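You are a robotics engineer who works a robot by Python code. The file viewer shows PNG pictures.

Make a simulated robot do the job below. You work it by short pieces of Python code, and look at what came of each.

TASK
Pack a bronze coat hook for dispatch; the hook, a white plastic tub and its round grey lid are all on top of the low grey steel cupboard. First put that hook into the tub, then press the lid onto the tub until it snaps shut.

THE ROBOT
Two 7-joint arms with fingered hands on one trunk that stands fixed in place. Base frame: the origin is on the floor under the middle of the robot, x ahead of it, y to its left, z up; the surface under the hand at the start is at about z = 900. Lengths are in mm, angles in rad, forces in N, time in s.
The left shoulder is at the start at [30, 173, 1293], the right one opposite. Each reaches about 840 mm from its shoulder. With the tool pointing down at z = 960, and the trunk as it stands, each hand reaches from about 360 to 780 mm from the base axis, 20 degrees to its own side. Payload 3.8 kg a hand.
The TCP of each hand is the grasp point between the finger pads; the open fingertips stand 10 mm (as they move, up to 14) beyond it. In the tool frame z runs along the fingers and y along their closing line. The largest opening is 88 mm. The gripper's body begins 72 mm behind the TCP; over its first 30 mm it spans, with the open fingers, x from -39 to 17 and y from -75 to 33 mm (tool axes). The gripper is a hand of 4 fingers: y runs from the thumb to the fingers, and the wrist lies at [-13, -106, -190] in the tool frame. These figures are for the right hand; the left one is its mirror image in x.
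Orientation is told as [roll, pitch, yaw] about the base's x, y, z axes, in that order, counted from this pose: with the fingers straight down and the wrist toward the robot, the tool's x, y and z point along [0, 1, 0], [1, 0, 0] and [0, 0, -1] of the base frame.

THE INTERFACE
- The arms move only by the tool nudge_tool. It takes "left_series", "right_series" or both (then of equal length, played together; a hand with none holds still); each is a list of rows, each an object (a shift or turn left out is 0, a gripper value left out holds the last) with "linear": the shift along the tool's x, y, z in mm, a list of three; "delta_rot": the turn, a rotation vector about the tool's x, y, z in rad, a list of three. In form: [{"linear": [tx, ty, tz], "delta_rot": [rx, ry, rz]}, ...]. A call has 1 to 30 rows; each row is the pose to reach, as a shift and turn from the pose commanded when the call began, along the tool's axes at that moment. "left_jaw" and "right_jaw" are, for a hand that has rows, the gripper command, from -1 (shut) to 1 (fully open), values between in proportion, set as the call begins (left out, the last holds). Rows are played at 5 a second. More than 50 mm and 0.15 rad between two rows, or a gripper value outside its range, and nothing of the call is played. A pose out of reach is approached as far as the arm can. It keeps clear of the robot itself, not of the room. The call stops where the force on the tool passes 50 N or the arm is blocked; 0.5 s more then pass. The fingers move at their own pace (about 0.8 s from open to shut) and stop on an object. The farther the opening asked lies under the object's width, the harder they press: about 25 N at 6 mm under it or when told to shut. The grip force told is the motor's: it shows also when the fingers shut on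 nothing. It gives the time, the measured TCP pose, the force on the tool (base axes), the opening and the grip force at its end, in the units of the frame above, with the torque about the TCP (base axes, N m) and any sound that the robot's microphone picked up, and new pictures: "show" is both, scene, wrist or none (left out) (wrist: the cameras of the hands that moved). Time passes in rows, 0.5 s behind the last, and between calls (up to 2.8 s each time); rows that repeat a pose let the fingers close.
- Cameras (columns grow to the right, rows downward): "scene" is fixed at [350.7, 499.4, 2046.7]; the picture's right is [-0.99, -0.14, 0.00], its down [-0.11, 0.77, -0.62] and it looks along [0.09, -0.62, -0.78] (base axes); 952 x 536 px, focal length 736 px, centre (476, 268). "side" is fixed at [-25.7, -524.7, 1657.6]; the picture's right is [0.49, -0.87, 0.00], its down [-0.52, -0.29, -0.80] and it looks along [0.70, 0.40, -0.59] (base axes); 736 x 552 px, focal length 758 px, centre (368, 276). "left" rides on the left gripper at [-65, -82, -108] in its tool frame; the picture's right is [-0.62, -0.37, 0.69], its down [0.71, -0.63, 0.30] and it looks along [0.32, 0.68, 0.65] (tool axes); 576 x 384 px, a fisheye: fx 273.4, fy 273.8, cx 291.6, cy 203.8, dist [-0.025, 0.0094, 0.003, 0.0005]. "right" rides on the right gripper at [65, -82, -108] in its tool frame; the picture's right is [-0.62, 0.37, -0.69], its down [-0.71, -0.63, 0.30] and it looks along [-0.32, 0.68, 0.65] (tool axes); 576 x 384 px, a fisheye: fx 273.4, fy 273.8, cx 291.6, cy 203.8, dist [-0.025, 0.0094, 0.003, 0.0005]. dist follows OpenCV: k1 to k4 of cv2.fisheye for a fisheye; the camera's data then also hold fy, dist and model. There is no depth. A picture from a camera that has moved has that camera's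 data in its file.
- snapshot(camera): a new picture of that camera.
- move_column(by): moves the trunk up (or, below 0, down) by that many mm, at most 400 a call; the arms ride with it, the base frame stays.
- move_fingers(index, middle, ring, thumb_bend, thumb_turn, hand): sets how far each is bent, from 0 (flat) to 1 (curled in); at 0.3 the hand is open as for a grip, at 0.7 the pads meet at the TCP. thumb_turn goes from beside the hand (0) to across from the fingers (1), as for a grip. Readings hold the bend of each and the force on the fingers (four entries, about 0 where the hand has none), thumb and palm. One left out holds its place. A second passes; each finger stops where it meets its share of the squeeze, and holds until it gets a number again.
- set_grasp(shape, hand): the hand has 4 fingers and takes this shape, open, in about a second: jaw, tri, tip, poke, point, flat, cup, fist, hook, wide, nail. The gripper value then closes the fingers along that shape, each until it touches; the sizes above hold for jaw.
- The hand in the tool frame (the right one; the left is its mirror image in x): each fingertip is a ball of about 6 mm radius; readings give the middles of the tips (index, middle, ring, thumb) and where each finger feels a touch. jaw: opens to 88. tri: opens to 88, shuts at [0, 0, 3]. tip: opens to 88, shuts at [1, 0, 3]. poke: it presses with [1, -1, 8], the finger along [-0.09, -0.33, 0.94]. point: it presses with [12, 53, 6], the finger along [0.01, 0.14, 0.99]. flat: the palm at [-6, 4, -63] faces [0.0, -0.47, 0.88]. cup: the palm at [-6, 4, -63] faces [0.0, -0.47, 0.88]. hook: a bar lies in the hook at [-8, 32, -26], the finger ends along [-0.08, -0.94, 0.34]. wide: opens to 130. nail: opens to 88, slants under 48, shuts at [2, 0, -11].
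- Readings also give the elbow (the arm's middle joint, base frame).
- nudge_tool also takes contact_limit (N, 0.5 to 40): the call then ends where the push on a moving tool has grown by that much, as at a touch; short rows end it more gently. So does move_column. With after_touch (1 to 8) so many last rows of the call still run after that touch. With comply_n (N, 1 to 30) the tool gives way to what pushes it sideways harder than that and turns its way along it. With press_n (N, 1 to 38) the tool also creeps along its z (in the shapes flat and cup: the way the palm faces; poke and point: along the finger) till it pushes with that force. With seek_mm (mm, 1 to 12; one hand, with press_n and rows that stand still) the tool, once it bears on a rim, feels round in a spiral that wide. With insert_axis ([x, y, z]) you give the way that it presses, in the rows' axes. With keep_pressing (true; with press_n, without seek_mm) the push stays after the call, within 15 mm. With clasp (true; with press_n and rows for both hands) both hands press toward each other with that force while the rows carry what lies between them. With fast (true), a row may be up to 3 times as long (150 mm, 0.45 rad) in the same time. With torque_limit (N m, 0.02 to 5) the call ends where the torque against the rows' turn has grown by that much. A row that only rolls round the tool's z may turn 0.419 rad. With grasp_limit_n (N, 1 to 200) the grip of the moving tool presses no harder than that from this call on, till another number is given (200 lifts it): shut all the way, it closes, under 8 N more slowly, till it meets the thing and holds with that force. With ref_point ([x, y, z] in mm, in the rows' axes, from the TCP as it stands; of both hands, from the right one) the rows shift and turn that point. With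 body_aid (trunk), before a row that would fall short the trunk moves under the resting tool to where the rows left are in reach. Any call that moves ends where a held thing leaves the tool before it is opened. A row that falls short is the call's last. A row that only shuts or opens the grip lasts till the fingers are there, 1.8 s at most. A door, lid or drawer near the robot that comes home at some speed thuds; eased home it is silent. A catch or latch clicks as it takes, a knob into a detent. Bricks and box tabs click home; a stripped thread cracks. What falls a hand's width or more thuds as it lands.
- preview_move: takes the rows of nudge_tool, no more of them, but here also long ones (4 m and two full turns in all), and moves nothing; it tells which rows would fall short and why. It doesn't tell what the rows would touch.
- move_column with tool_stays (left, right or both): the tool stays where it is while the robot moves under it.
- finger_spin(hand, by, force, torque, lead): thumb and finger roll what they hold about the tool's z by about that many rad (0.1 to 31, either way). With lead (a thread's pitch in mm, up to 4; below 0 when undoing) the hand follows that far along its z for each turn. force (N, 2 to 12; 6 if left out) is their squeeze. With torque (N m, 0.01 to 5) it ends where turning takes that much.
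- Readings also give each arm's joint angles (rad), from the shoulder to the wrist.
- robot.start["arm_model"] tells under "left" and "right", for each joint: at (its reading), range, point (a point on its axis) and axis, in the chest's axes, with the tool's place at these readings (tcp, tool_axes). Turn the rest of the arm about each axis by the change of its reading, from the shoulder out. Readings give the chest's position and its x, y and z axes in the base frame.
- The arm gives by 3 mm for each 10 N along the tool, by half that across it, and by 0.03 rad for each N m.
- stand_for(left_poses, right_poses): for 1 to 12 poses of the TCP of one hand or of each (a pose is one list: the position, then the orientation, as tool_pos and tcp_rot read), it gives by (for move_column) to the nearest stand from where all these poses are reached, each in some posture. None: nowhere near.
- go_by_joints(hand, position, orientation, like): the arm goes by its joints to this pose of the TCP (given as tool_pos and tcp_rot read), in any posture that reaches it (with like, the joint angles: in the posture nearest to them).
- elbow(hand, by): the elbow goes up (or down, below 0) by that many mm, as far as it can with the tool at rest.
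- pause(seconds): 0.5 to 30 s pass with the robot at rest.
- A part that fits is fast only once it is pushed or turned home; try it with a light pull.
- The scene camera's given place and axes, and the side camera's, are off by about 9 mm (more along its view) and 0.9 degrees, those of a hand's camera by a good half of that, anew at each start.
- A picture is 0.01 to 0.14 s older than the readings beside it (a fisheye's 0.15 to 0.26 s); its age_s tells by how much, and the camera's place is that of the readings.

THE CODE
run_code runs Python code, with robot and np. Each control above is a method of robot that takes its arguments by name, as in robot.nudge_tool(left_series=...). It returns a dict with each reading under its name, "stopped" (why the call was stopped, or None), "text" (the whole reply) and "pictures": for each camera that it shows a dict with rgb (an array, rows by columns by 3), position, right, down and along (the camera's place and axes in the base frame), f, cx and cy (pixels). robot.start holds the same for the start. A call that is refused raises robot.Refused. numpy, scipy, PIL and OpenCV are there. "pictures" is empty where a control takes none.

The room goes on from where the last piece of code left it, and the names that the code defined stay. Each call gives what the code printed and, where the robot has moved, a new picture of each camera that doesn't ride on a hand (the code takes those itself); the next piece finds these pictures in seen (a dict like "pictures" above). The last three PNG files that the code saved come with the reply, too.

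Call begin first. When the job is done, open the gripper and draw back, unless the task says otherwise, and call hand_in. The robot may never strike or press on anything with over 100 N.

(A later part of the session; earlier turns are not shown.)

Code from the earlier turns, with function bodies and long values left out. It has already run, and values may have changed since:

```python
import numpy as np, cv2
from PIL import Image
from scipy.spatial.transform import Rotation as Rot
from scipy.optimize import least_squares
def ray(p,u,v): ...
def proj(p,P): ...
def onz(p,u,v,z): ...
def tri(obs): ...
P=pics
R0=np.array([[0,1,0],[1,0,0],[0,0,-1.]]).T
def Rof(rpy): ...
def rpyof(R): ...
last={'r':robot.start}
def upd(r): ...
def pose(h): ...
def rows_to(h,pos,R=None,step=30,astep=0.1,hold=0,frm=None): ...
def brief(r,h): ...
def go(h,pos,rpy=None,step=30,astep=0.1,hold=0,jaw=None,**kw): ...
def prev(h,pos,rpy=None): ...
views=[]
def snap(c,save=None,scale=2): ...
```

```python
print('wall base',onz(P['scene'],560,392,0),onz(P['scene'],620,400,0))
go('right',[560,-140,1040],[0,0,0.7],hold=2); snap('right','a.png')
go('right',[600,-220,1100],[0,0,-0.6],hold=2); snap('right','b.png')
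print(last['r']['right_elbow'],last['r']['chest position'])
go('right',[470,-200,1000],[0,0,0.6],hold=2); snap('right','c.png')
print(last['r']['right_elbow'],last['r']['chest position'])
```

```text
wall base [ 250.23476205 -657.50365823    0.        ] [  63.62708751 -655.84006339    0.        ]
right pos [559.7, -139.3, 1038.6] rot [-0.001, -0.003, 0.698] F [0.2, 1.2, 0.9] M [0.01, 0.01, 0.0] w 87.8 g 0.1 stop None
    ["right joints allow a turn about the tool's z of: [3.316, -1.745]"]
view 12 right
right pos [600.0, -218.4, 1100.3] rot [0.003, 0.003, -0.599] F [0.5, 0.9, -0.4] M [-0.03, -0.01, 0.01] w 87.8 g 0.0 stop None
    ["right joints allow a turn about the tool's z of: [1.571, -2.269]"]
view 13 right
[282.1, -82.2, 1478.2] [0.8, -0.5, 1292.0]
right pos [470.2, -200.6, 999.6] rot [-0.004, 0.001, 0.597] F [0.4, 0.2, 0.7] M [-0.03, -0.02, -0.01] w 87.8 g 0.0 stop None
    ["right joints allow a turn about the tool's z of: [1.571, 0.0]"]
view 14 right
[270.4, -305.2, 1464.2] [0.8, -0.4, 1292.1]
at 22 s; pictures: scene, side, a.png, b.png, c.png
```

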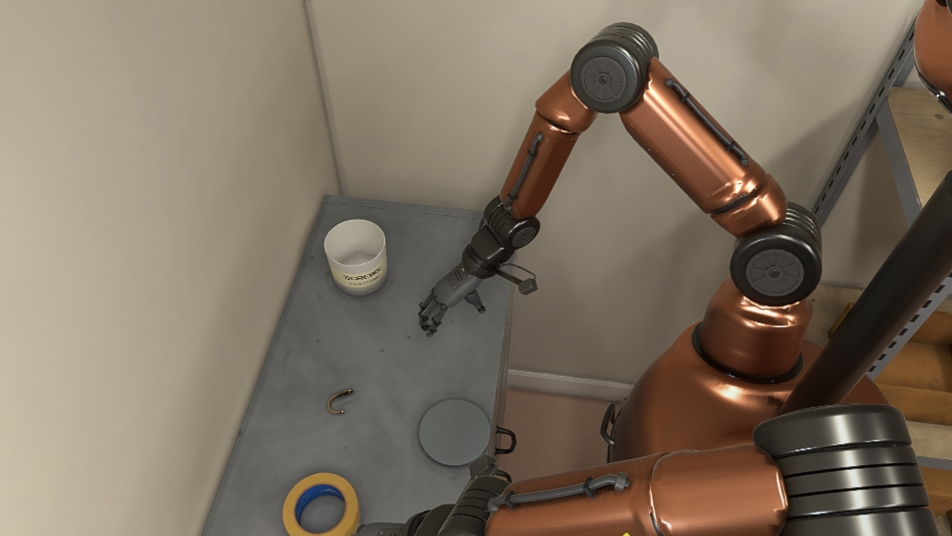

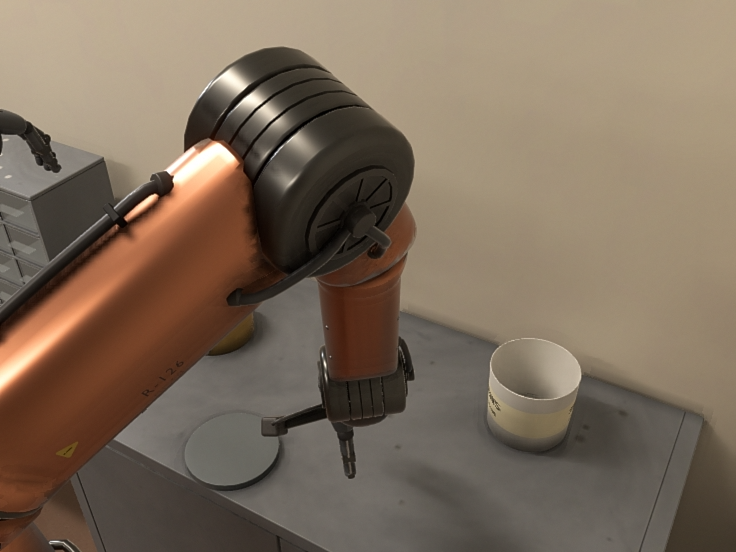

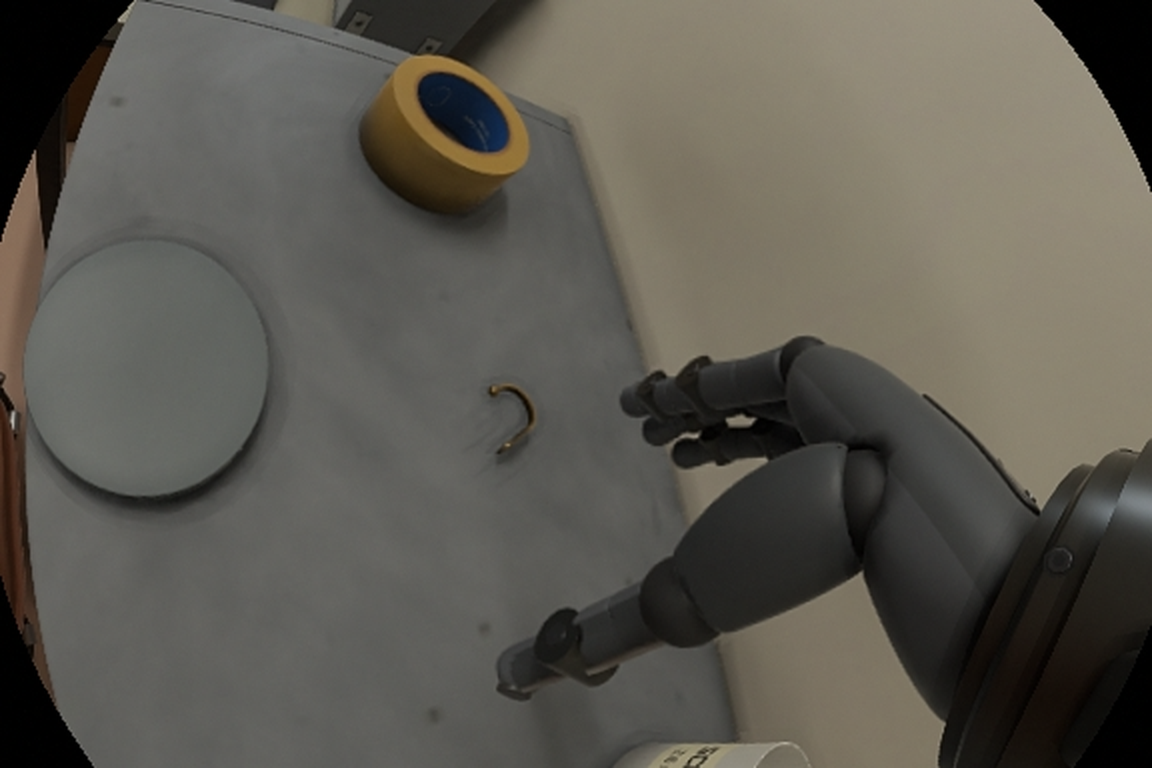

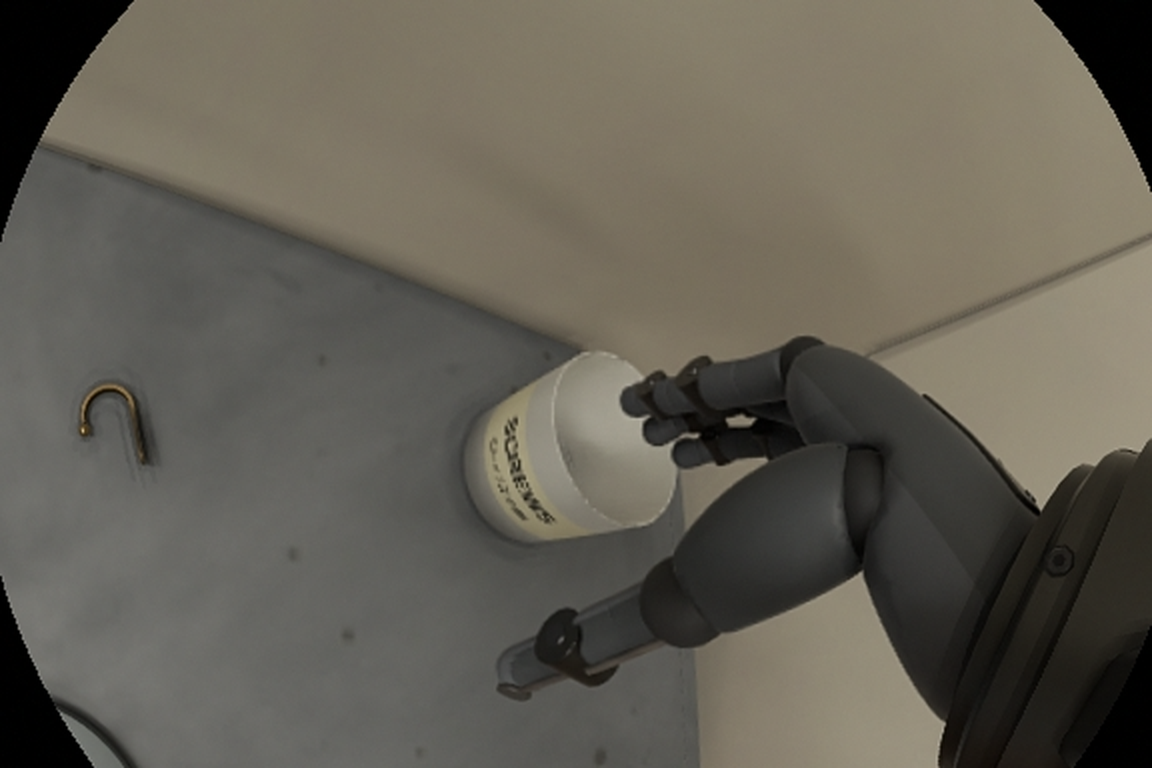

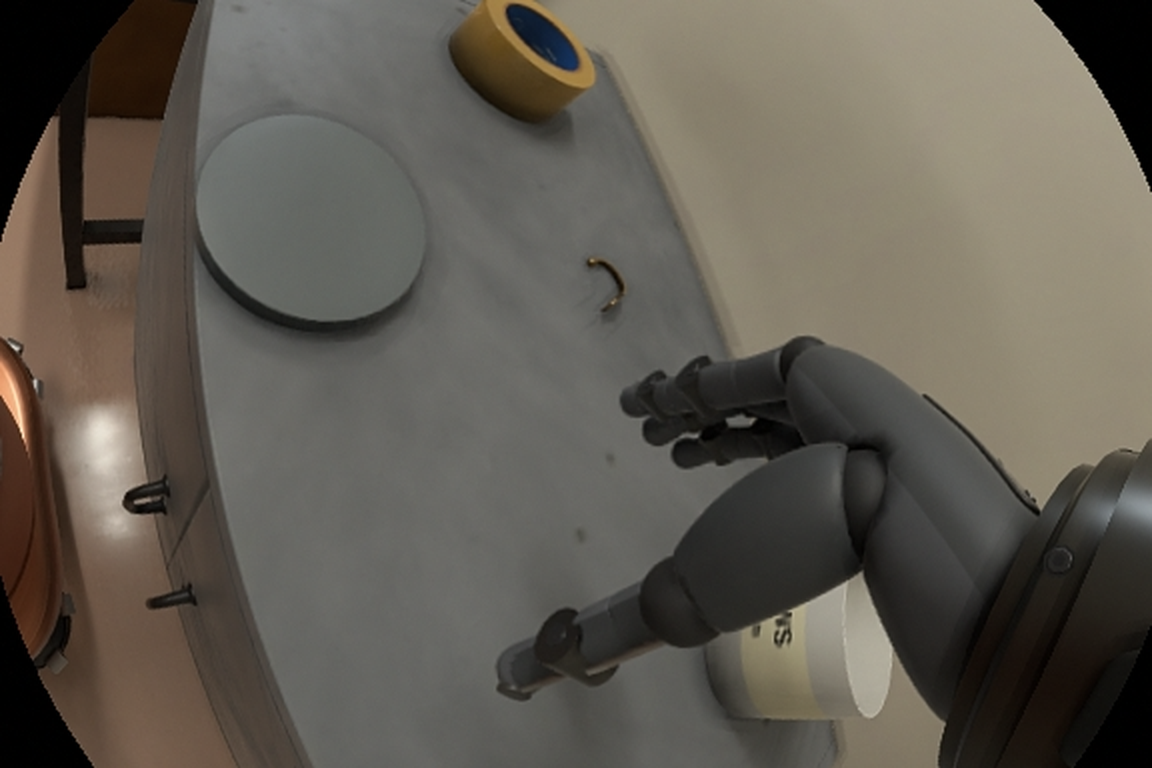

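```python
obs2={2:dict(ball=(890,485),s1=(1042,395),s2=(1110,398),s0=(935,298)),
3:dict(ball=(201,197),s1=(246,317),s2=(237,373),s0=(333,257),s3=(213,467),s4=(327,618)),
4:dict(ball=(803,434),s1=(1026,294),s2=(1130,294),s0=(866,185)),
5:dict(ball=(688,264),s1=(851,149),s2=(932,135),s0=(745,101),s3=(1066,135),s5=(682,739)),
6:dict(ball=(673,379),s1=(761,226),s2=(816,184),s0=(647,234),s3=(908,131),s4=(933,9),s5=(918,743)),
9:dict(ball=(161,180),s1=(221,352),s2=(209,438),s0=(345,262),s3=(183,582)),
10:dict(ball=(320,325),s1=(448,562),s2=(458,667),s0=(549,417)),
11:dict(ball=(492,266),s1=(586,444),s2=(595,525),s0=(641,351),s5=(13,255)),
12:dict(ball=(493,391),s1=(484,628),s2=(434,715),s0=(628,582),s5=(118,101)),
13:dict(ball=(85,431),s1=(293,554),s2=(348,635),s0=(322,360),s3=(419,751),s4=(600,757)),
14:dict(ball=(591,262),s1=(610,458),s2=(580,535),s5=(238,9))}
from scipy import ndimage as ndi
def refine(p,u,v,rad=4):
    g=p['rgb'].astype(float).mean(2)
    d=ndi.gaussian_filter(g,5)-ndi.gaussian_filter(g,1.2)
    iu,iv=int(round(u)),int(round(v))
    ys,xs=np.mgrid[max(iv-rad,0):min(iv+rad+1,g.shape[0]),max(iu-rad,0):min(iu+rad+1,g.shape[1])]
    w=d[ys,xs]; w=np.clip(w-0.5*w.max(),0,None)
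    return (w*xs).sum()/w.sum(),(w*ys).sum()/w.sum()
OB=[]
for i,o in obs2.items():
    for k,(u,v) in o.items():
        u,v=u/2-.5,v/2-.5
        if k!='ball':
            u2,v2=refine(views[i],u,v)
            if np.hypot(u2-u,v2-v)<1.5: u,v=u2,v2
        OB.append((i,k,u,v))
for k,(u,v) in dict(s1=(389.5,415.5),s2=(397.5,447),s3=(401.5,502),s0=(432,363)).items():
    OB.append((8,k,*refine(views[8],u,v)))
OB.append((8,'ball',150+522/3-.5,270+277/3-.5))
for k,(u,v) in dict(s1=(382,350),s2=(409,337),s3=(452,321.5),s0=(318,341),s4=(477,260)).items():
    OB.append((7,k,*refine(views[7],u,v)))
OB.append((7,'ball',270+290/4-.5,190+887/4-.5))
cams=['left','right','scene','side']
cal={c:np.zeros(6) for c in cams}
def corr(p,cal_=None):
    c=(cal_ or cal)[p['cam']]; q=dict(p)
    A=np.stack([p['right'],p['down'],p['along']],1)
    U,_,Vt=np.linalg.svd(A);A=U@Vt
    q['position']=np.array(p['position'])+A@c[:3]
    B=A@Rot.from_rotvec(c[3:]).as_matrix()
    q['right'],q['down'],q['along']=B[:,0],B[:,1],B[:,2]
    return q
names=['ball','s0','s1','s2','s3','s4','s5']
X0=np.array([tri([(views[i],u,v) for i,kk,u,v in OB if kk==k])[0] for k in names])
def res(x):
    c={n:x[6*j:6*j+6] for j,n in enumerate(cams)}; X=x[24:].reshape(-1,3)
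    V={i:corr(views[i],c) for i in set(o[0] for o in OB)}
    out=[(proj(V[i],X[names.index(k)])[0]-[u,v])/0.5 for i,k,u,v in OB]
    for n in cams:
        s=(3,0.006) if n in('left','right') else (6,0.01)
        out+= [c[n][:3]/s[0],c[n][3:]/s[1]]
    out.append((X[1:,2]-X[1:,2].mean())/0.3)
    return np.concatenate(out)
s=least_squares(res,np.r_[np.zeros(24),X0.ravel()],loss='soft_l1')
for j,n in enumerate(cams): cal[n]=s.x[6*j:6*j+6]; print(n,cal[n].round(4))
XS=dict(zip(names,s.x[24:].reshape(-1,3)))
for k in XS: print(k,XS[k].round(1))
rr=res(s.x)[:2*len(OB)].reshape(-1,2)*.5
print('rms',np.sqrt((rr**2).mean()))
for o,e in zip(OB,rr):
    if np.hypot(*e)>0.9: print(o[:2],e.round(1))
```

```text
code7:20: RuntimeWarning: invalid value encountered in scalar divide
  return (w*xs).sum()/w.sum(),(w*ys).sum()/w.sum()
left [-8.8530e+00  3.2056e+00  7.2340e+00  3.2000e-03  1.0000e-04 -7.9000e-03]
right [-3.59590e+00 -4.14890e+00 -1.01887e+01  3.70000e-03  1.00000e-04
 -5.50000e-03]
scene [ 2.2161  0.2957  1.6021 -0.0024  0.0129  0.    ]
side [-4.7219e+00 -3.8846e+00  5.1997e+00  3.2000e-03 -1.1400e-02 -1.1000e-03]
ball [640.9 -53.1 911.2]
s0 [ 720.8 -186.9  907.9]
s1 [ 600.6 -183.5  908. ]
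s2 [ 557.9 -218.4  908. ]
s3 [ 485.2 -262.8  908. ]
s4 [ 457.6 -416.   908. ]
s5 [404.5 118.2 908. ]
rms 0.49310199214435285
(6, 's5') [-1.4 -0.3]
(10, 'ball') [ 0.4 -0.9]
(10, 's1') [ 0.4 -1.4]
(10, 's2') [ 0.2 -1.5]
(10, 's0') [ 0.4 -0.9]
(12, 'ball') [ 0.8 -1. ]
(12, 's5') [-0.3 -2.2]
(14, 'ball') [-0.8  0.5]
(14, 's1') [-1.1  0.8]
(14, 's2') [-1.4  1.1]
(14, 's5') [-1.7  0.3]
at 22 s; pictures: none, as the robot has not moved
```

```python
def crop(p,box,sc,pts=None,name=None,gain=1.0):
    im=Image.fromarray(np.clip(p['rgb'].astype(float)*gain,0,255).astype(np.uint8)).crop(box)
    a=np.array(im.resize((im.width*sc,im.height*sc),Image.BICUBIC))
    for uv,col in (pts or []):
        for u,v in np.atleast_2d(uv):
            if np.isfinite(u+v): cv2.circle(a,(int(round((u+.5-box[0])*sc-.5)),int(round((v+.5-box[1])*sc-.5))),2,col,-1)
    if name: Image.fromarray(a).save(name)
    return a
def sph(p,c,r):
    d=c-p['position']; d/=np.linalg.norm(d); a=np.cross(d,[0,0,1.]);a/=np.linalg.norm(a);b=np.cross(d,a)
    t=np.linspace(0,2*np.pi,16,endpoint=False)
    return proj(p,c+r*(np.outer(np.cos(t),a)+np.outer(np.sin(t),b)))
for i,n,box in [(11,'a.png',(230,170,390,370)),(5,'b.png',(230,160,390,370))]:
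    p=views[i]; T=p['tp']+p['tips']@p['tR'].T
    crop(p,box,5,[(sph(p,t,6),(255,0,0)) for t in T]+[(sph(corr(p),t,6),(0,255,0)) for t in T],n,1.6)
```

```text
at 22 s; pictures: a.png, b.png
```

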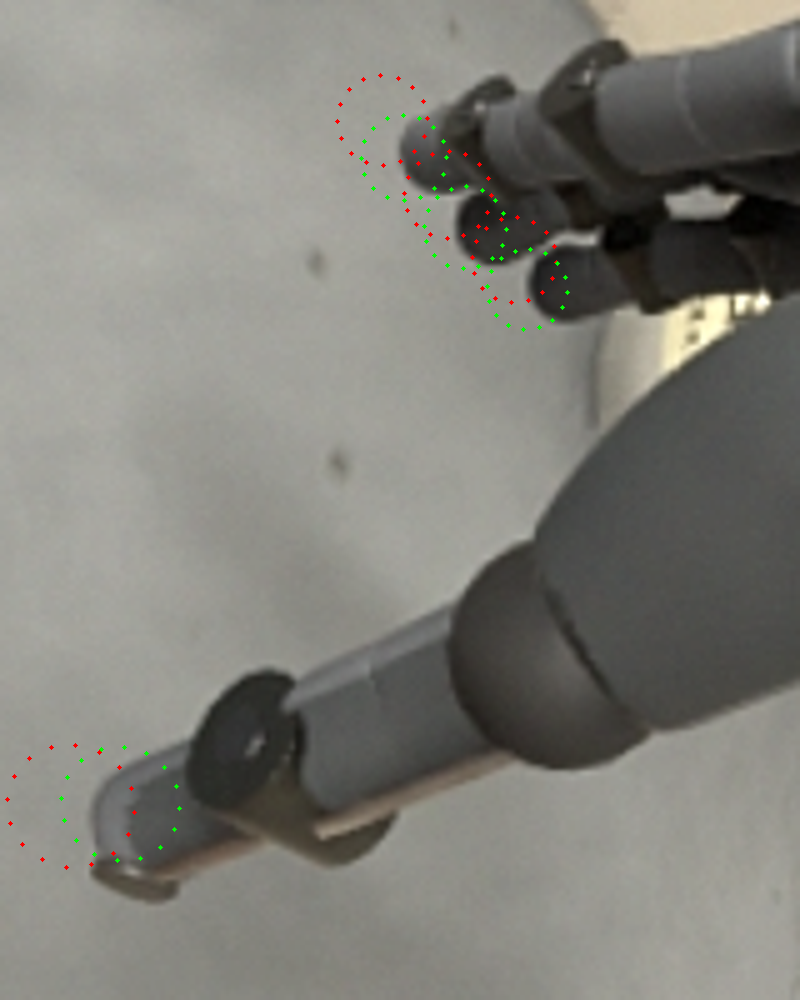

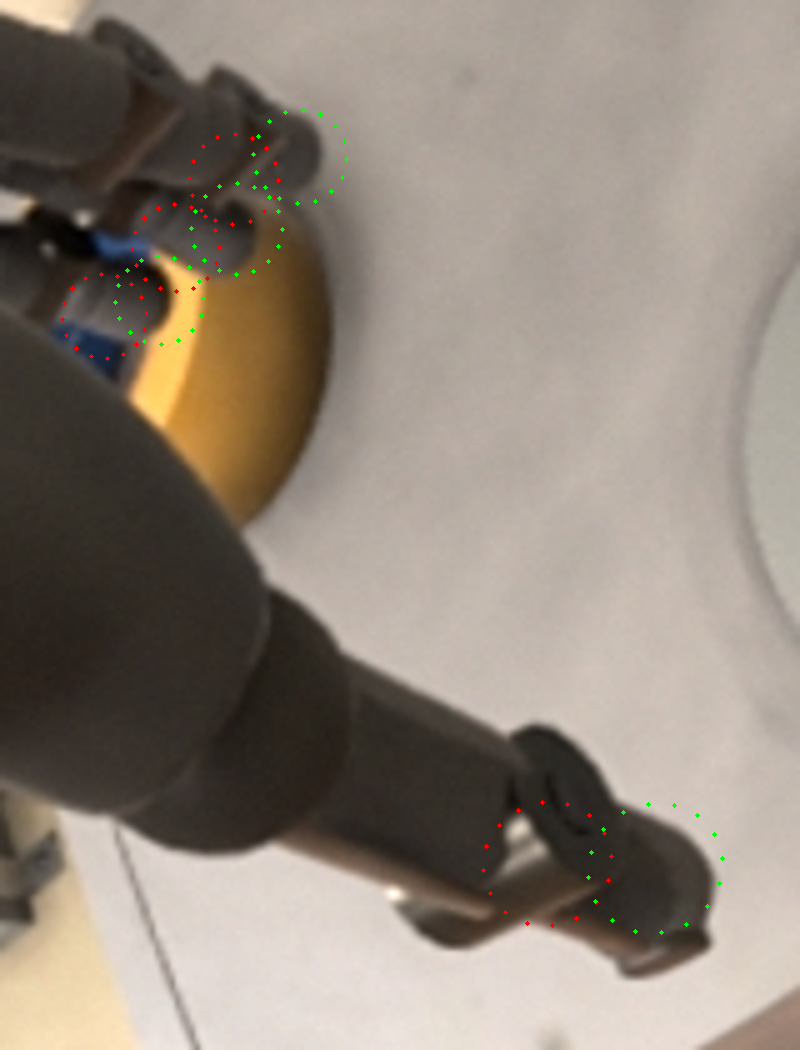

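```python
go('right',[570,-170,960],[0,0,0])
r=upd(robot.set_grasp(shape='nail',hand='right')); print(r['text'])
r=go('right',[570,-170,935],[0,0,0],jaw=-0.3,hold=4); print(r['right_fingertips'])
snap('right','a.png')
r=go('right',[570,-170,895],[0,0,0],step=2,contact_limit=3); print(r['text'])
snap('right','b.png')
```

```text
right pos [570.2, -170.8, 959.1] rot [0.007, 0.002, 0.001] F [0.5, -0.3, -0.5] M [0.02, -0.01, -0.01] w 87.8 g 0.2 stop None
    ["right joints allow a turn about the tool's z of: [2.269, -0.524]"]
clock: 24.4
left_tool_pos: [468.4, 261.2, 1201.1]
left_tcp_rot: [-0.003, 0.0, 0.004]
left_contact_force: [-0.1, -0.4, -0.8]
left_moment: [0.01, 0.04, -0.05]
left_width: 87.8
left_grasp_force: 0.1
left_shape: jaw
left_bend: [0.3, 0.3, 0.3, 0.3, 0.97]
left_finger forces: [0.0, 0.1, 0.2, 0.0, 0.0, 0.0]
left_fingertips: [[-4.8, 49.1, 2.3], [8.7, 49.8, 2.7], [23.5, 50.2, 0.8], [0.0, -49.9, 0.5]]
left_joint angles: [-0.138, 0.213, -0.353, 2.143, -0.759, 0.127, 0.428]
left_elbow: [129.2, 273.9, 1582.4]
right_tool_pos: [570.1, -170.6, 959.1]
right_tcp_rot: [0.005, 0.0, 0.002]
right_contact_force: [0.8, -0.2, -0.1]
right_moment: [0.02, 0.01, 0.04]
right_width: 86.0
right_grasp_force: 0.1
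right_shape: nail
right_bend: [0.31, 0.9, 0.92, 0.33, 0.97]
right_finger forces: [0.0, 0.0, 0.1, 0.0, 0.0, 0.0]
right_fingertips: [[0.0, 48.2, 2.3], [-7.6, -3.1, -34.4], [-21.1, -5.6, -41.8], [-0.3, -49.8, 1.3]]
right_joint angles: [-0.192, 1.103, -0.435, 1.728, -0.15, -0.304, 0.154]
right_elbow: [328.4, -172.6, 1418.4]
trunk travel left (down, up): [-300.0, 290.0]
chest position: [-0.4, 1.2, 1293.0]
chest axes: [[1.0, 0.0, -0.0003], [0.0, 1.0, 0.0], [0.0003, 0.0, 1.0]]
right pos [570.0, -169.7, 935.3] rot [-0.003, 0.002, -0.003] F [0.4, 0.1, -0.1] M [0.01, 0.02, -0.03] w 27.9 g 0.0 stop None
    ["right joints allow a turn about the tool's z of: [2.094, -0.524]"]
[[2.0, 15.3, -13.2], [-6.9, -2.9, -41.2], [-20.5, -6.1, -47.9], [1.5, -19.3, -12.3]]
view 15 right
right pos [568.5, -170.1, 896.8] rot [-0.002, 0.002, 0.005] F [-1.3, -0.3, 0.7] M [0.01, -0.01, -0.01] w 30.6 g 0.1 stop None
    ["right joints allow a turn about the tool's z of: [2.094, -0.524]"]
clock: 30.4
left_tool_pos: [468.5, 261.1, 1201.1]
left_tcp_rot: [-0.003, 0.0, 0.004]
left_contact_force: [-0.4, 0.1, -0.1]
left_moment: [-0.02, 0.0, 0.0]
left_width: 87.8
left_grasp_force: 0.1
left_shape: jaw
left_bend: [0.3, 0.3, 0.3, 0.3, 0.97]
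left_finger forces: [0.1, 0.1, 0.0, 0.0, 0.1, 0.0]
left_fingertips: [[-4.8, 49.1, 2.3], [8.7, 49.8, 2.7], [23.5, 50.2, 0.8], [0.0, -49.9, 0.5]]
left_joint angles: [-0.138, 0.213, -0.354, 2.143, -0.759, 0.127, 0.428]
left_elbow: [129.2, 273.9, 1582.4]
right_tool_pos: [568.5, -170.1, 896.8]
right_tcp_rot: [-0.002, 0.002, 0.005]
right_contact_force: [-1.3, -0.3, 0.7]
right_moment: [0.01, -0.01, -0.01]
right_width: 30.6
right_grasp_force: 0.1
right_shape: nail
right_bend: [0.66, 0.93, 0.95, 0.47, 1.0]
right_finger forces: [0.6, 0.0, 0.1, 0.0, 0.0, 0.0]
right_fingertips: [[0.3, 20.8, -9.9], [-7.1, -3.3, -40.3], [-21.8, -6.2, -46.3], [0.9, -22.4, -11.3]]
right_touch: [[4.0, 18.4, -3.7], -, -, -]
right_joint angles: [-0.138, 1.276, -0.429, 1.616, -0.126, -0.368, 0.152]
right_elbow: [347.2, -168.0, 1364.8]
right joints allow a turn about the tool's z of: [2.094, -0.524]
trunk travel left (down, up): [-300.0, 290.0]
chest position: [-0.4, 1.1, 1293.0]
chest axes: [[1.0, 0.0, -0.0003], [0.0, 1.0, 0.0], [0.0003, 0.0, 1.0]]
view 16 right
at 30 s; pictures: scene, side, a.png, b.png
```

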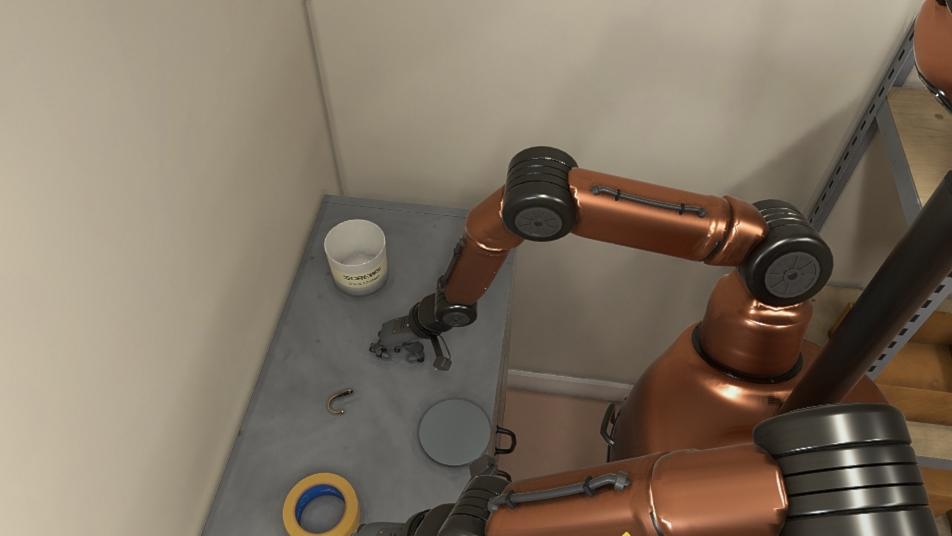

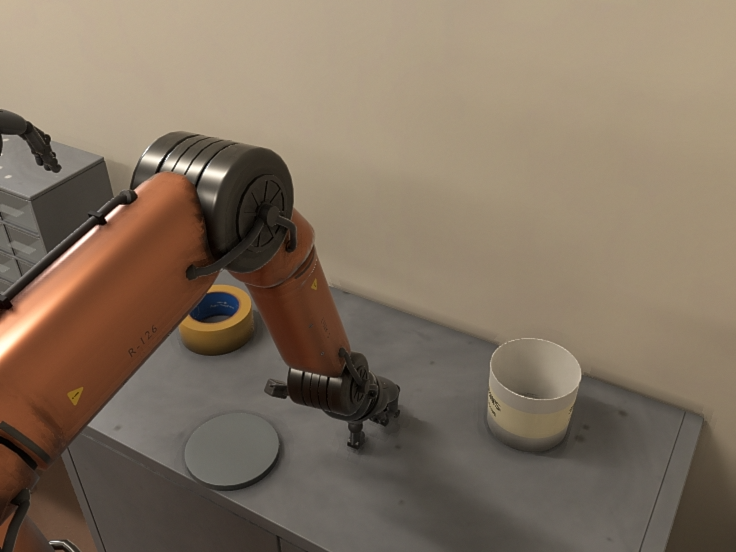

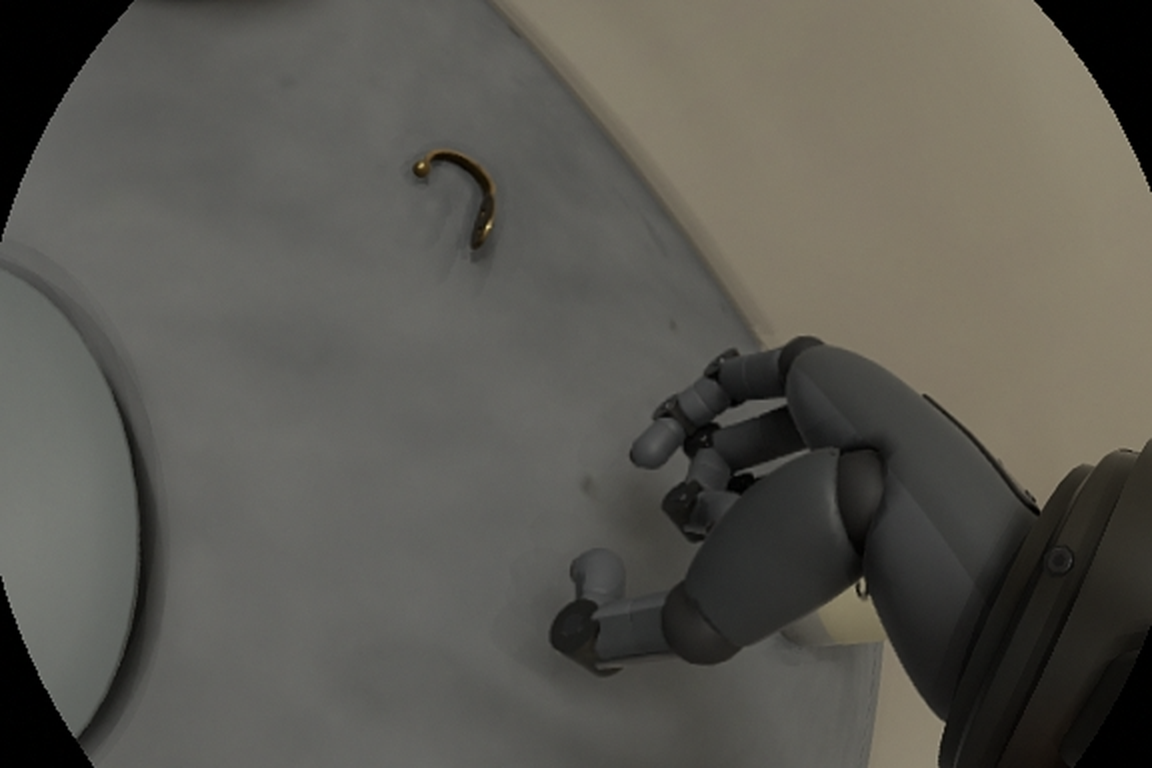

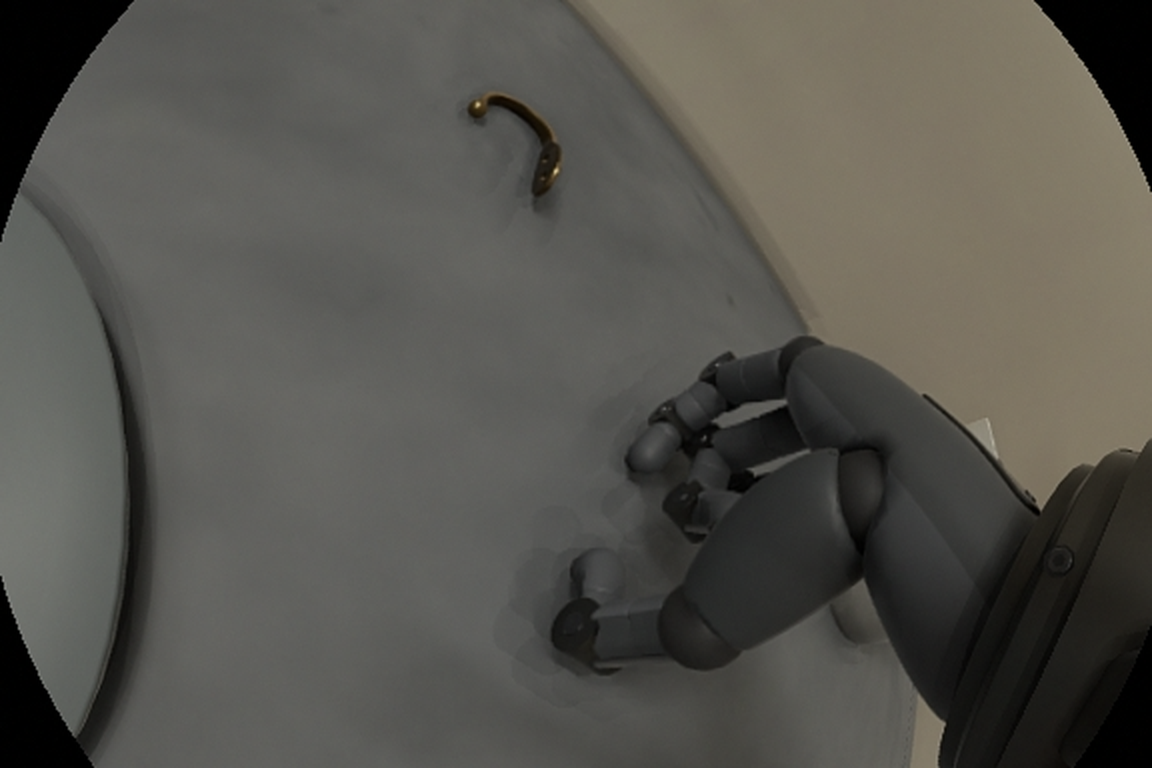

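```python
go('right',[570,-170,970],[0,0,0],step=15,hold=1)
for i,o in {15:dict(ball=(422,169),s1=(588,486),s0=(673,325)),16:dict(ball=(478,108),s0=(730,300))}.items():
    for k,(u,v) in o.items(): OB.append((i,k,u/2-.5,v/2-.5))
ZT=900.5
def res(x):
    c={n:x[6*j:6*j+6] for j,n in enumerate(cams)}; X=x[24:45].reshape(-1,3)
    ids=sorted(set(o[0] for o in OB))
    dv=x[45:].reshape(-1,6)
    V={}
    for j,i in enumerate(ids):
        cc={views[i]['cam']:c[views[i]['cam']]+dv[j]}
        V[i]=corr(views[i],cc)
    out=[(proj(V[i],X[names.index(k)])[0]-[u,v])/0.4 for i,k,u,v in OB]
    for n in cams:
        s=(4,0.006) if n in('left','right') else (6,0.01)
        out+= [c[n][:3]/s[0],c[n][3:]/s[1]]
    out.append((X[1:,2]-ZT)/0.3)
    out.append((dv/np.array([.5,.5,.5,.002,.002,.002])).ravel())
    return np.concatenate(out)
nid=len(set(o[0] for o in OB))
s=least_squares(res,np.r_[s.x[:45],np.zeros(6*nid)],loss='soft_l1')
for j,n in enumerate(cams): cal[n]=s.x[6*j:6*j+6]; print(n,cal[n].round(4))
XS=dict(zip(names,s.x[24:45].reshape(-1,3)))
for k in XS: print(k,XS[k].round(1))
rr=res(s.x)[:2*len(OB)].reshape(-1,2)*.4
print('rms',np.sqrt((rr**2).mean()))
DV=dict(zip(sorted(set(o[0] for o in OB)),s.x[45:].reshape(-1,6)))
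for i in DV: print(i,DV[i].round(4))
def cv(i):
    p=views[i]; return corr(p,{p['cam']:cal[p['cam']]+DV.get(i,0)})
for i,n,box in [(11,'a.png',(230,170,390,370)),(5,'b.png',(230,160,390,370))]:
    p=views[i]; T=p['tp']+p['tips']@p['tR'].T
    crop(p,box,4,[(sph(corr(p),t,6),(0,255,0)) for t in T],n,1.6)
```

```text
right pos [569.2, -168.9, 968.3] rot [0.003, 0.002, 0.0] F [-0.5, 0.0, -0.5] M [-0.03, 0.0, 0.01] w 30.6 g 0.1 stop None
    ["right joints allow a turn about the tool's z of: [2.269, -0.524]"]
left [-4.93160e+00  5.02710e+00  1.18951e+01  1.00000e-03  3.00000e-04
 -6.60000e-03]
right [-9.5149e+00 -1.4677e+00 -6.7158e+00  6.3000e-03  2.9000e-03 -3.0000e-03]
scene [ 3.4042  0.0695  3.5324 -0.0059  0.0116 -0.    ]
side [-6.0372e+00 -1.4372e+00  6.0171e+00  1.0000e-03 -1.0200e-02 -1.2000e-03]
ball [641.5 -52.1 904.1]
s0 [ 722.  -186.1  900.4]
s1 [ 601.1 -182.9  900.5]
s2 [ 558.2 -217.9  900.5]
s3 [ 485.4 -262.2  900.5]
s4 [ 457.9 -415.2  900.5]
s5 [404.4 119.5 900.5]
rms 0.14217505828339458
2 [ 0.0958 -0.1275 -0.0158  0.0002  0.0004 -0.0014]
3 [-0.0387  0.0307  0.071  -0.0004  0.0001 -0.0008]
4 [-0.1375  0.1285  0.0024 -0.001  -0.0005 -0.    ]
5 [ 0.1758 -0.065  -0.0543  0.0005  0.0012 -0.0004]
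6 [-0.1879  0.1154  0.1308  0.0003 -0.0012  0.0012]
7 [ 0.0206  0.0005  0.0212 -0.0002  0.0003 -0.    ]
8 [-0.0296 -0.0097  0.0296  0.     -0.0003 -0.    ]
9 [ 0.1458  0.1258  0.1048 -0.0005  0.0007 -0.0005]
10 [ 1.517e-01 -5.185e-01  5.390e-01  4.200e-03  1.000e-03  2.000e-04]
11 [-0.1187 -0.0674  0.1095  0.0003 -0.0005  0.0003]
12 [ 0.6266 -0.3837 -0.5002  0.0034  0.0014  0.0012]
13 [ 0.0286  0.1328 -0.0686 -0.0009 -0.0004  0.0002]
14 [-0.6634  0.3097 -0.0596 -0.0008 -0.0019 -0.0016]
15 [-5.956e-01  2.769e-01  1.320e-02 -1.500e-03 -1.300e-03  2.000e-04]
16 [ 0.1858 -0.078  -0.2626  0.0003  0.001   0.0004]
at 32 s; pictures: scene, side, a.png, b.png
```

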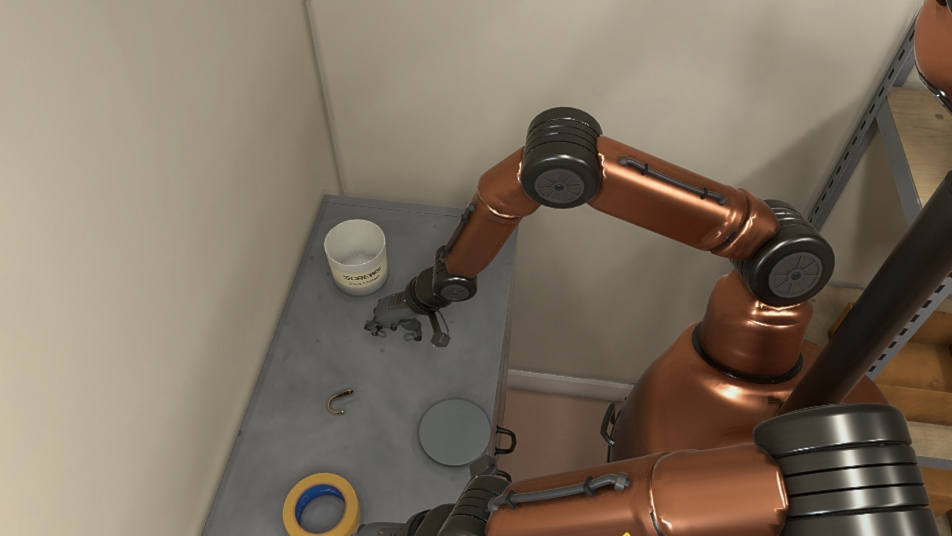

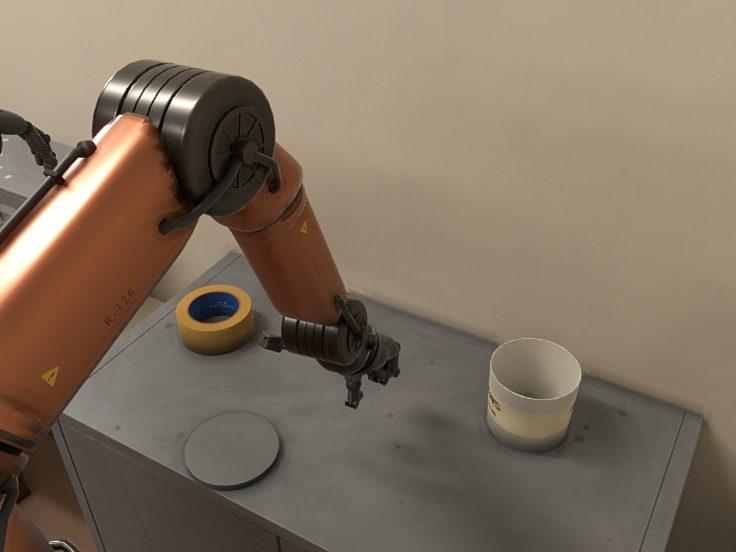

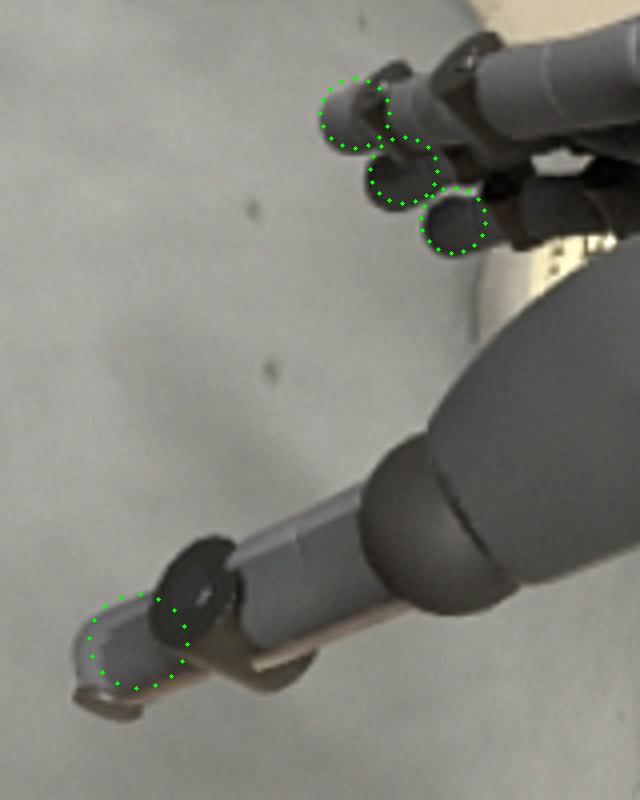

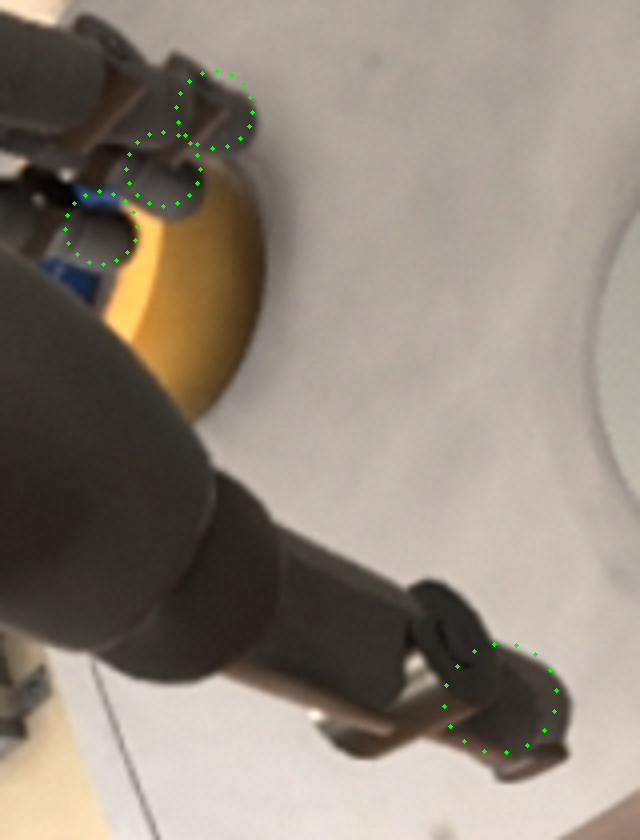

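```python
def ortho(p,c,half,z,sc=6,gain=1.5,grid=10):
    n=int(2*half*sc); a=(np.arange(n)+.5)/sc-half
    # image up = +x, left = +y
    X,Y=np.meshgrid(c[0]-a,c[1]-a,indexing='ij')
    uv=proj(p,np.stack([X.ravel(),Y.ravel(),np.full(X.size,z)],1)).reshape(n,n,2).astype(np.float32)
    im=cv2.remap(np.clip(p['rgb']*gain,0,255).astype(np.uint8),uv[...,0],uv[...,1],cv2.INTER_CUBIC)
    if grid:
        for gx in np.arange(np.ceil((c[0]-half)/grid)*grid,c[0]+half,grid):
            r_=int((c[0]+half-gx)*sc); cv2.putText(im,str(int(gx)),(0,r_+4),0,.35,(255,255,0))
            for gy in np.arange(np.ceil((c[1]-half)/grid)*grid,c[1]+half,grid):
                cv2.circle(im,(int((c[1]+half-gy)*sc),r_),1,(0,255,255),-1)
        for gy in np.arange(np.ceil((c[1]-half)/grid)*grid,c[1]+half,grid):
            cv2.putText(im,str(int(gy)),(int((c[1]+half-gy)*sc)-12,10),0,.35,(255,255,0))
    return im
ims=[ortho(cv(i),(645,-72),40,904.5) for i in (4,10,13,15,12,2)]
Image.fromarray(np.vstack([np.hstack(ims[:3]),np.hstack(ims[3:])])).save('a.png')
def circ(c,r,n=72):
    t=np.linspace(0,2*np.pi,n,endpoint=False); return np.array(c)+r*np.stack([np.cos(t),np.sin(t),0*t],1)
# hand-picked edge points (2x pictures)
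lidpts={11:[(148,440),(260,321),(389,465),(270,581),(180,355),(350,360),(355,545),(180,535)],
12:[(25,365),(145,239),(269,370),(150,496)],14:[(197,200),(290,114),(426,235),(330,321)],5:[(759,490),(885,360),(997,480),(870,615)],6:[(837,440),(940,327),(1039,440),(930,543)]}
def fitc(pts,x0,scale=2):
    Rs=[ray(cv(i),u/scale-.5,v/scale-.5) for i in pts for u,v in pts[i]]
    def f(x): return [np.linalg.norm((o+d*(x[2]-o[2])/d[2])[:2]-x[:2])-x[3] for o,d in Rs]
    s=least_squares(f,x0,loss='soft_l1'); print(s.x.round(1),np.std(s.fun).round(2)); return s.x
L=fitc(lidpts,[460,-45,910,60])
tubpts={9:[(520,327),(466,385),(609,440),(550,508),(575,355),(490,470)],3:[(448,299),(406,350),(513,375),(470,421)],13:[(597,352),(553,420),(628,525),(575,485)],6:[(611,62),(640,70),(712,8)],2:[(996,105),(1060,57),(1070,165)]}
T=fitc(tubpts,[700,-355,985,57])
```

```text
[445.9 -39.7 911.9  59.1] 0.55
[ 679.9 -347.4 1000.1   55.9] 1.27
at 32 s; pictures: a.png
```

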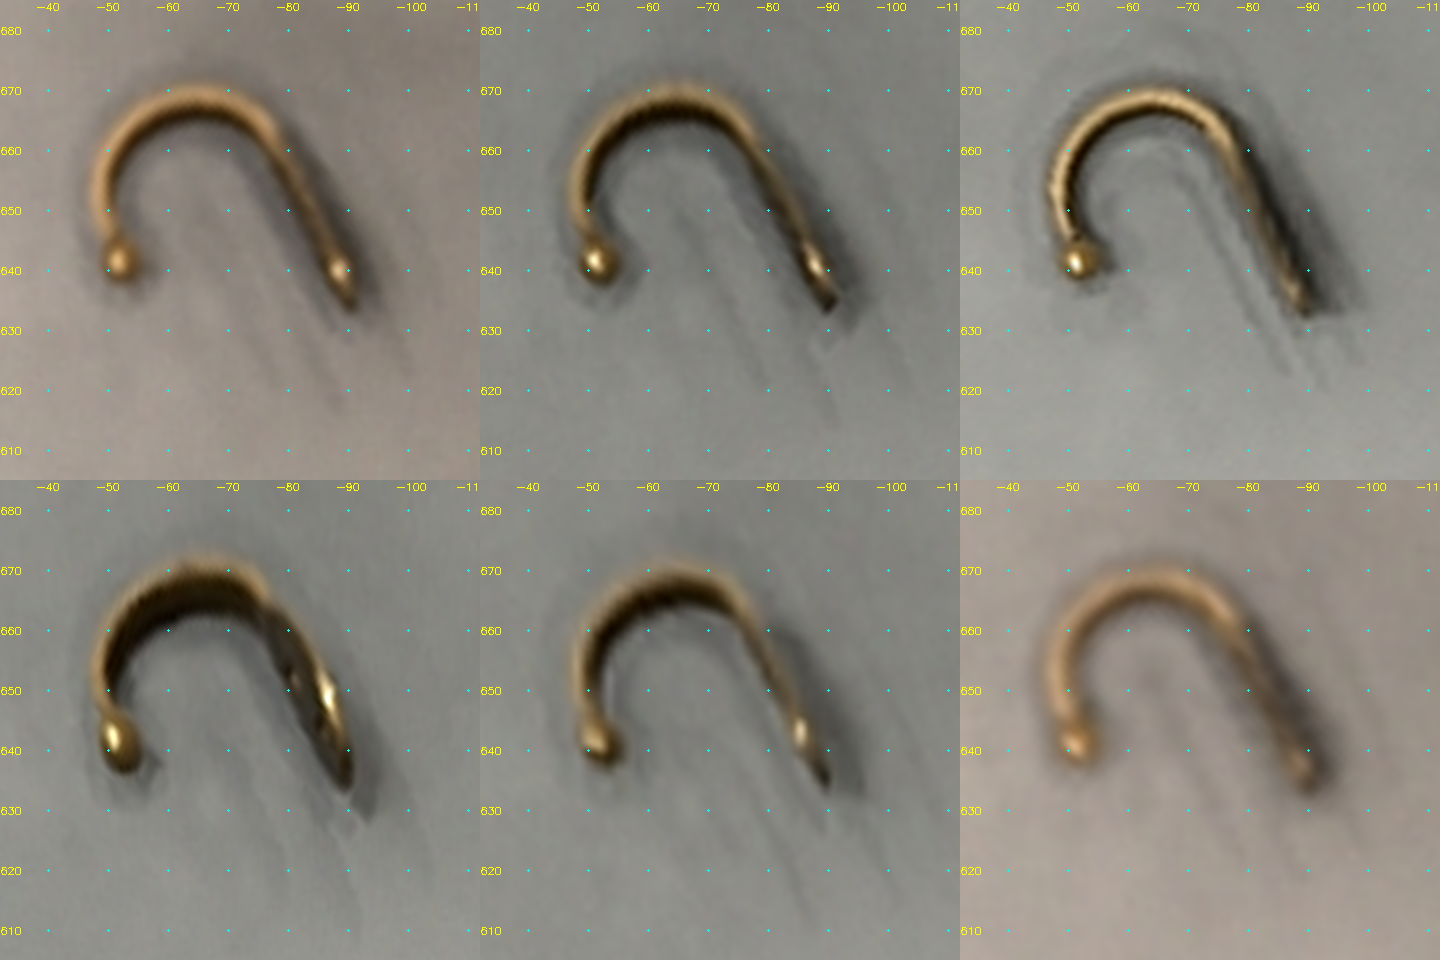

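```python
print('tape',onz(cv(7),321,505,950), onz(cv(1),214,305,950))
print('box bracket',tri([(cv(1),92,333),(cv(5),225,334),(cv(12),180,11)]),tri([(cv(1),131,303),(cv(4),225.5,354),(cv(12),215,23)]))
yh=np.radians(-66)
poses=[[647,-83,897,0,0,yh],[647,-83,1060,0,0,yh],[685,-340,1060,0,0,-0.3],[685,-340,935,0,0,-0.3],[446,-40,897,0,0,0],[680,-347,1000,0,0,-0.2]]
print(robot.stand_for(right_poses=poses)['text'])
for p in poses: print(p,robot.stand_for(right_poses=[p])['text'])
```

```text
tape [622.78834452 126.52607915 950.        ] [624.16855069 128.48009203 950.        ]
box bracket (array([603.6, 404. , 811.9]), [14.6, 8.3, 9.8]) (array([704.3, 407.6, 809.2]), [16.3, 9.4, 7.1])
by: None
[647, -83, 897, 0, 0, np.float64(-1.1519173063162575)] by: -200.0
[647, -83, 1060, 0, 0, np.float64(-1.1519173063162575)] by: 0.0
[685, -340, 1060, 0, 0, -0.3] by: 0.0
[685, -340, 935, 0, 0, -0.3] by: -100.0
[446, -40, 897, 0, 0, 0] by: 0.0
[680, -347, 1000, 0, 0, -0.2] by: -100.0
at 32 s; pictures: scene, side
```

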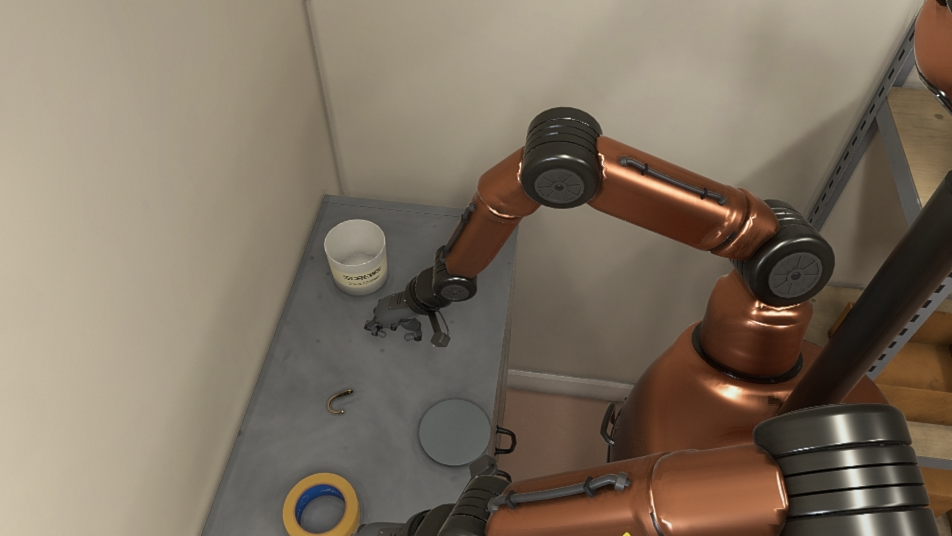

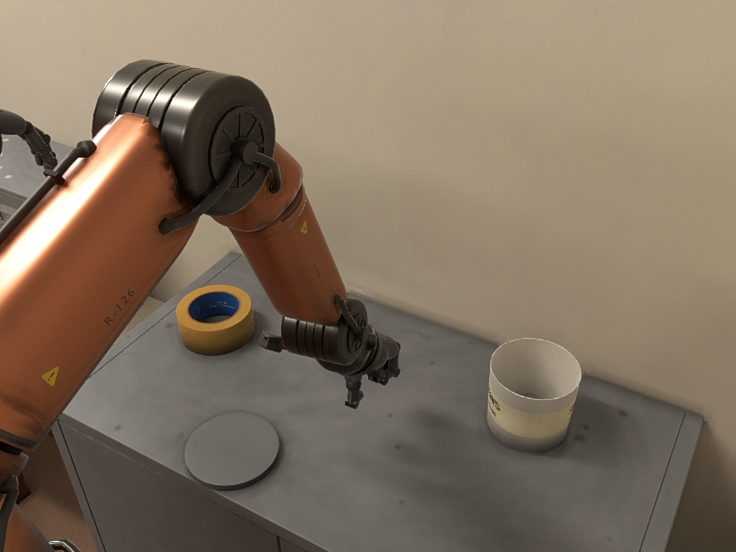

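```python
go('right',[570,-170,1000],[0,0,0],step=15)
r=upd(robot.move_column(by=-190,tool_stays='both')); brief(r,'right'); brief(r,'left'); print(r['chest position'],r['right_elbow'],r['left_elbow'])
prev('right',[647,-83,960],[0,0,yh])
prev('right',[647,-83,895],[0,0,yh])
prev('right',[685,-340,1060],[0,0,-0.3])
prev('right',[685,-340,935],[0,0,-0.3])
```

```text
right pos [569.7, -172.0, 1001.2] rot [0.003, 0.002, 0.0] F [0.2, 0.9, 0.0] M [-0.01, 0.0, -0.02] w 30.6 g 0.0 stop None
    ["right joints allow a turn about the tool's z of: [2.269, -2.094]"]
right pos [570.9, -170.7, 1002.3] rot [0.003, 0.002, 0.0] F [-0.1, 0.2, 1.3] M [0.04, 0.03, 0.01] w 30.6 g 0.0 stop None
left pos [468.6, 262.0, 1201.9] rot [-0.003, 0.0, 0.004] F [0.7, 0.2, 0.1] M [0.02, -0.03, 0.02] w 87.8 g 0.1 stop None
[0.5, 0.0, 1103.1] [220.5, -188.9, 1365.5] [63.4, 284.5, 1405.7]
every row is in reach
right fingertips at the last pose, as now bent (base frame): [[656.0, -103.0, 969.0], [639.0, -84.0, 999.0], [625.0, -87.0, 1005.0], [638.0, -63.0, 970.0]]
every row is in reach
right fingertips at the last pose, as now bent (base frame): [[656.0, -103.0, 904.0], [639.0, -84.0, 934.0], [625.0, -87.0, 940.0], [639.0, -64.0, 905.0]]
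every row is in reach
right fingertips at the last pose, as now bent (base frame): [[704.0, -346.0, 1070.0], [678.0, -346.0, 1100.0], [671.0, -359.0, 1106.0], [663.0, -333.0, 1071.0]]
every row is in reach
right fingertips at the last pose, as now bent (base frame): [[704.0, -346.0, 945.0], [679.0, -347.0, 975.0], [672.0, -359.0, 981.0], [663.0, -334.0, 946.0]]
at 36 s; pictures: scene, side
```

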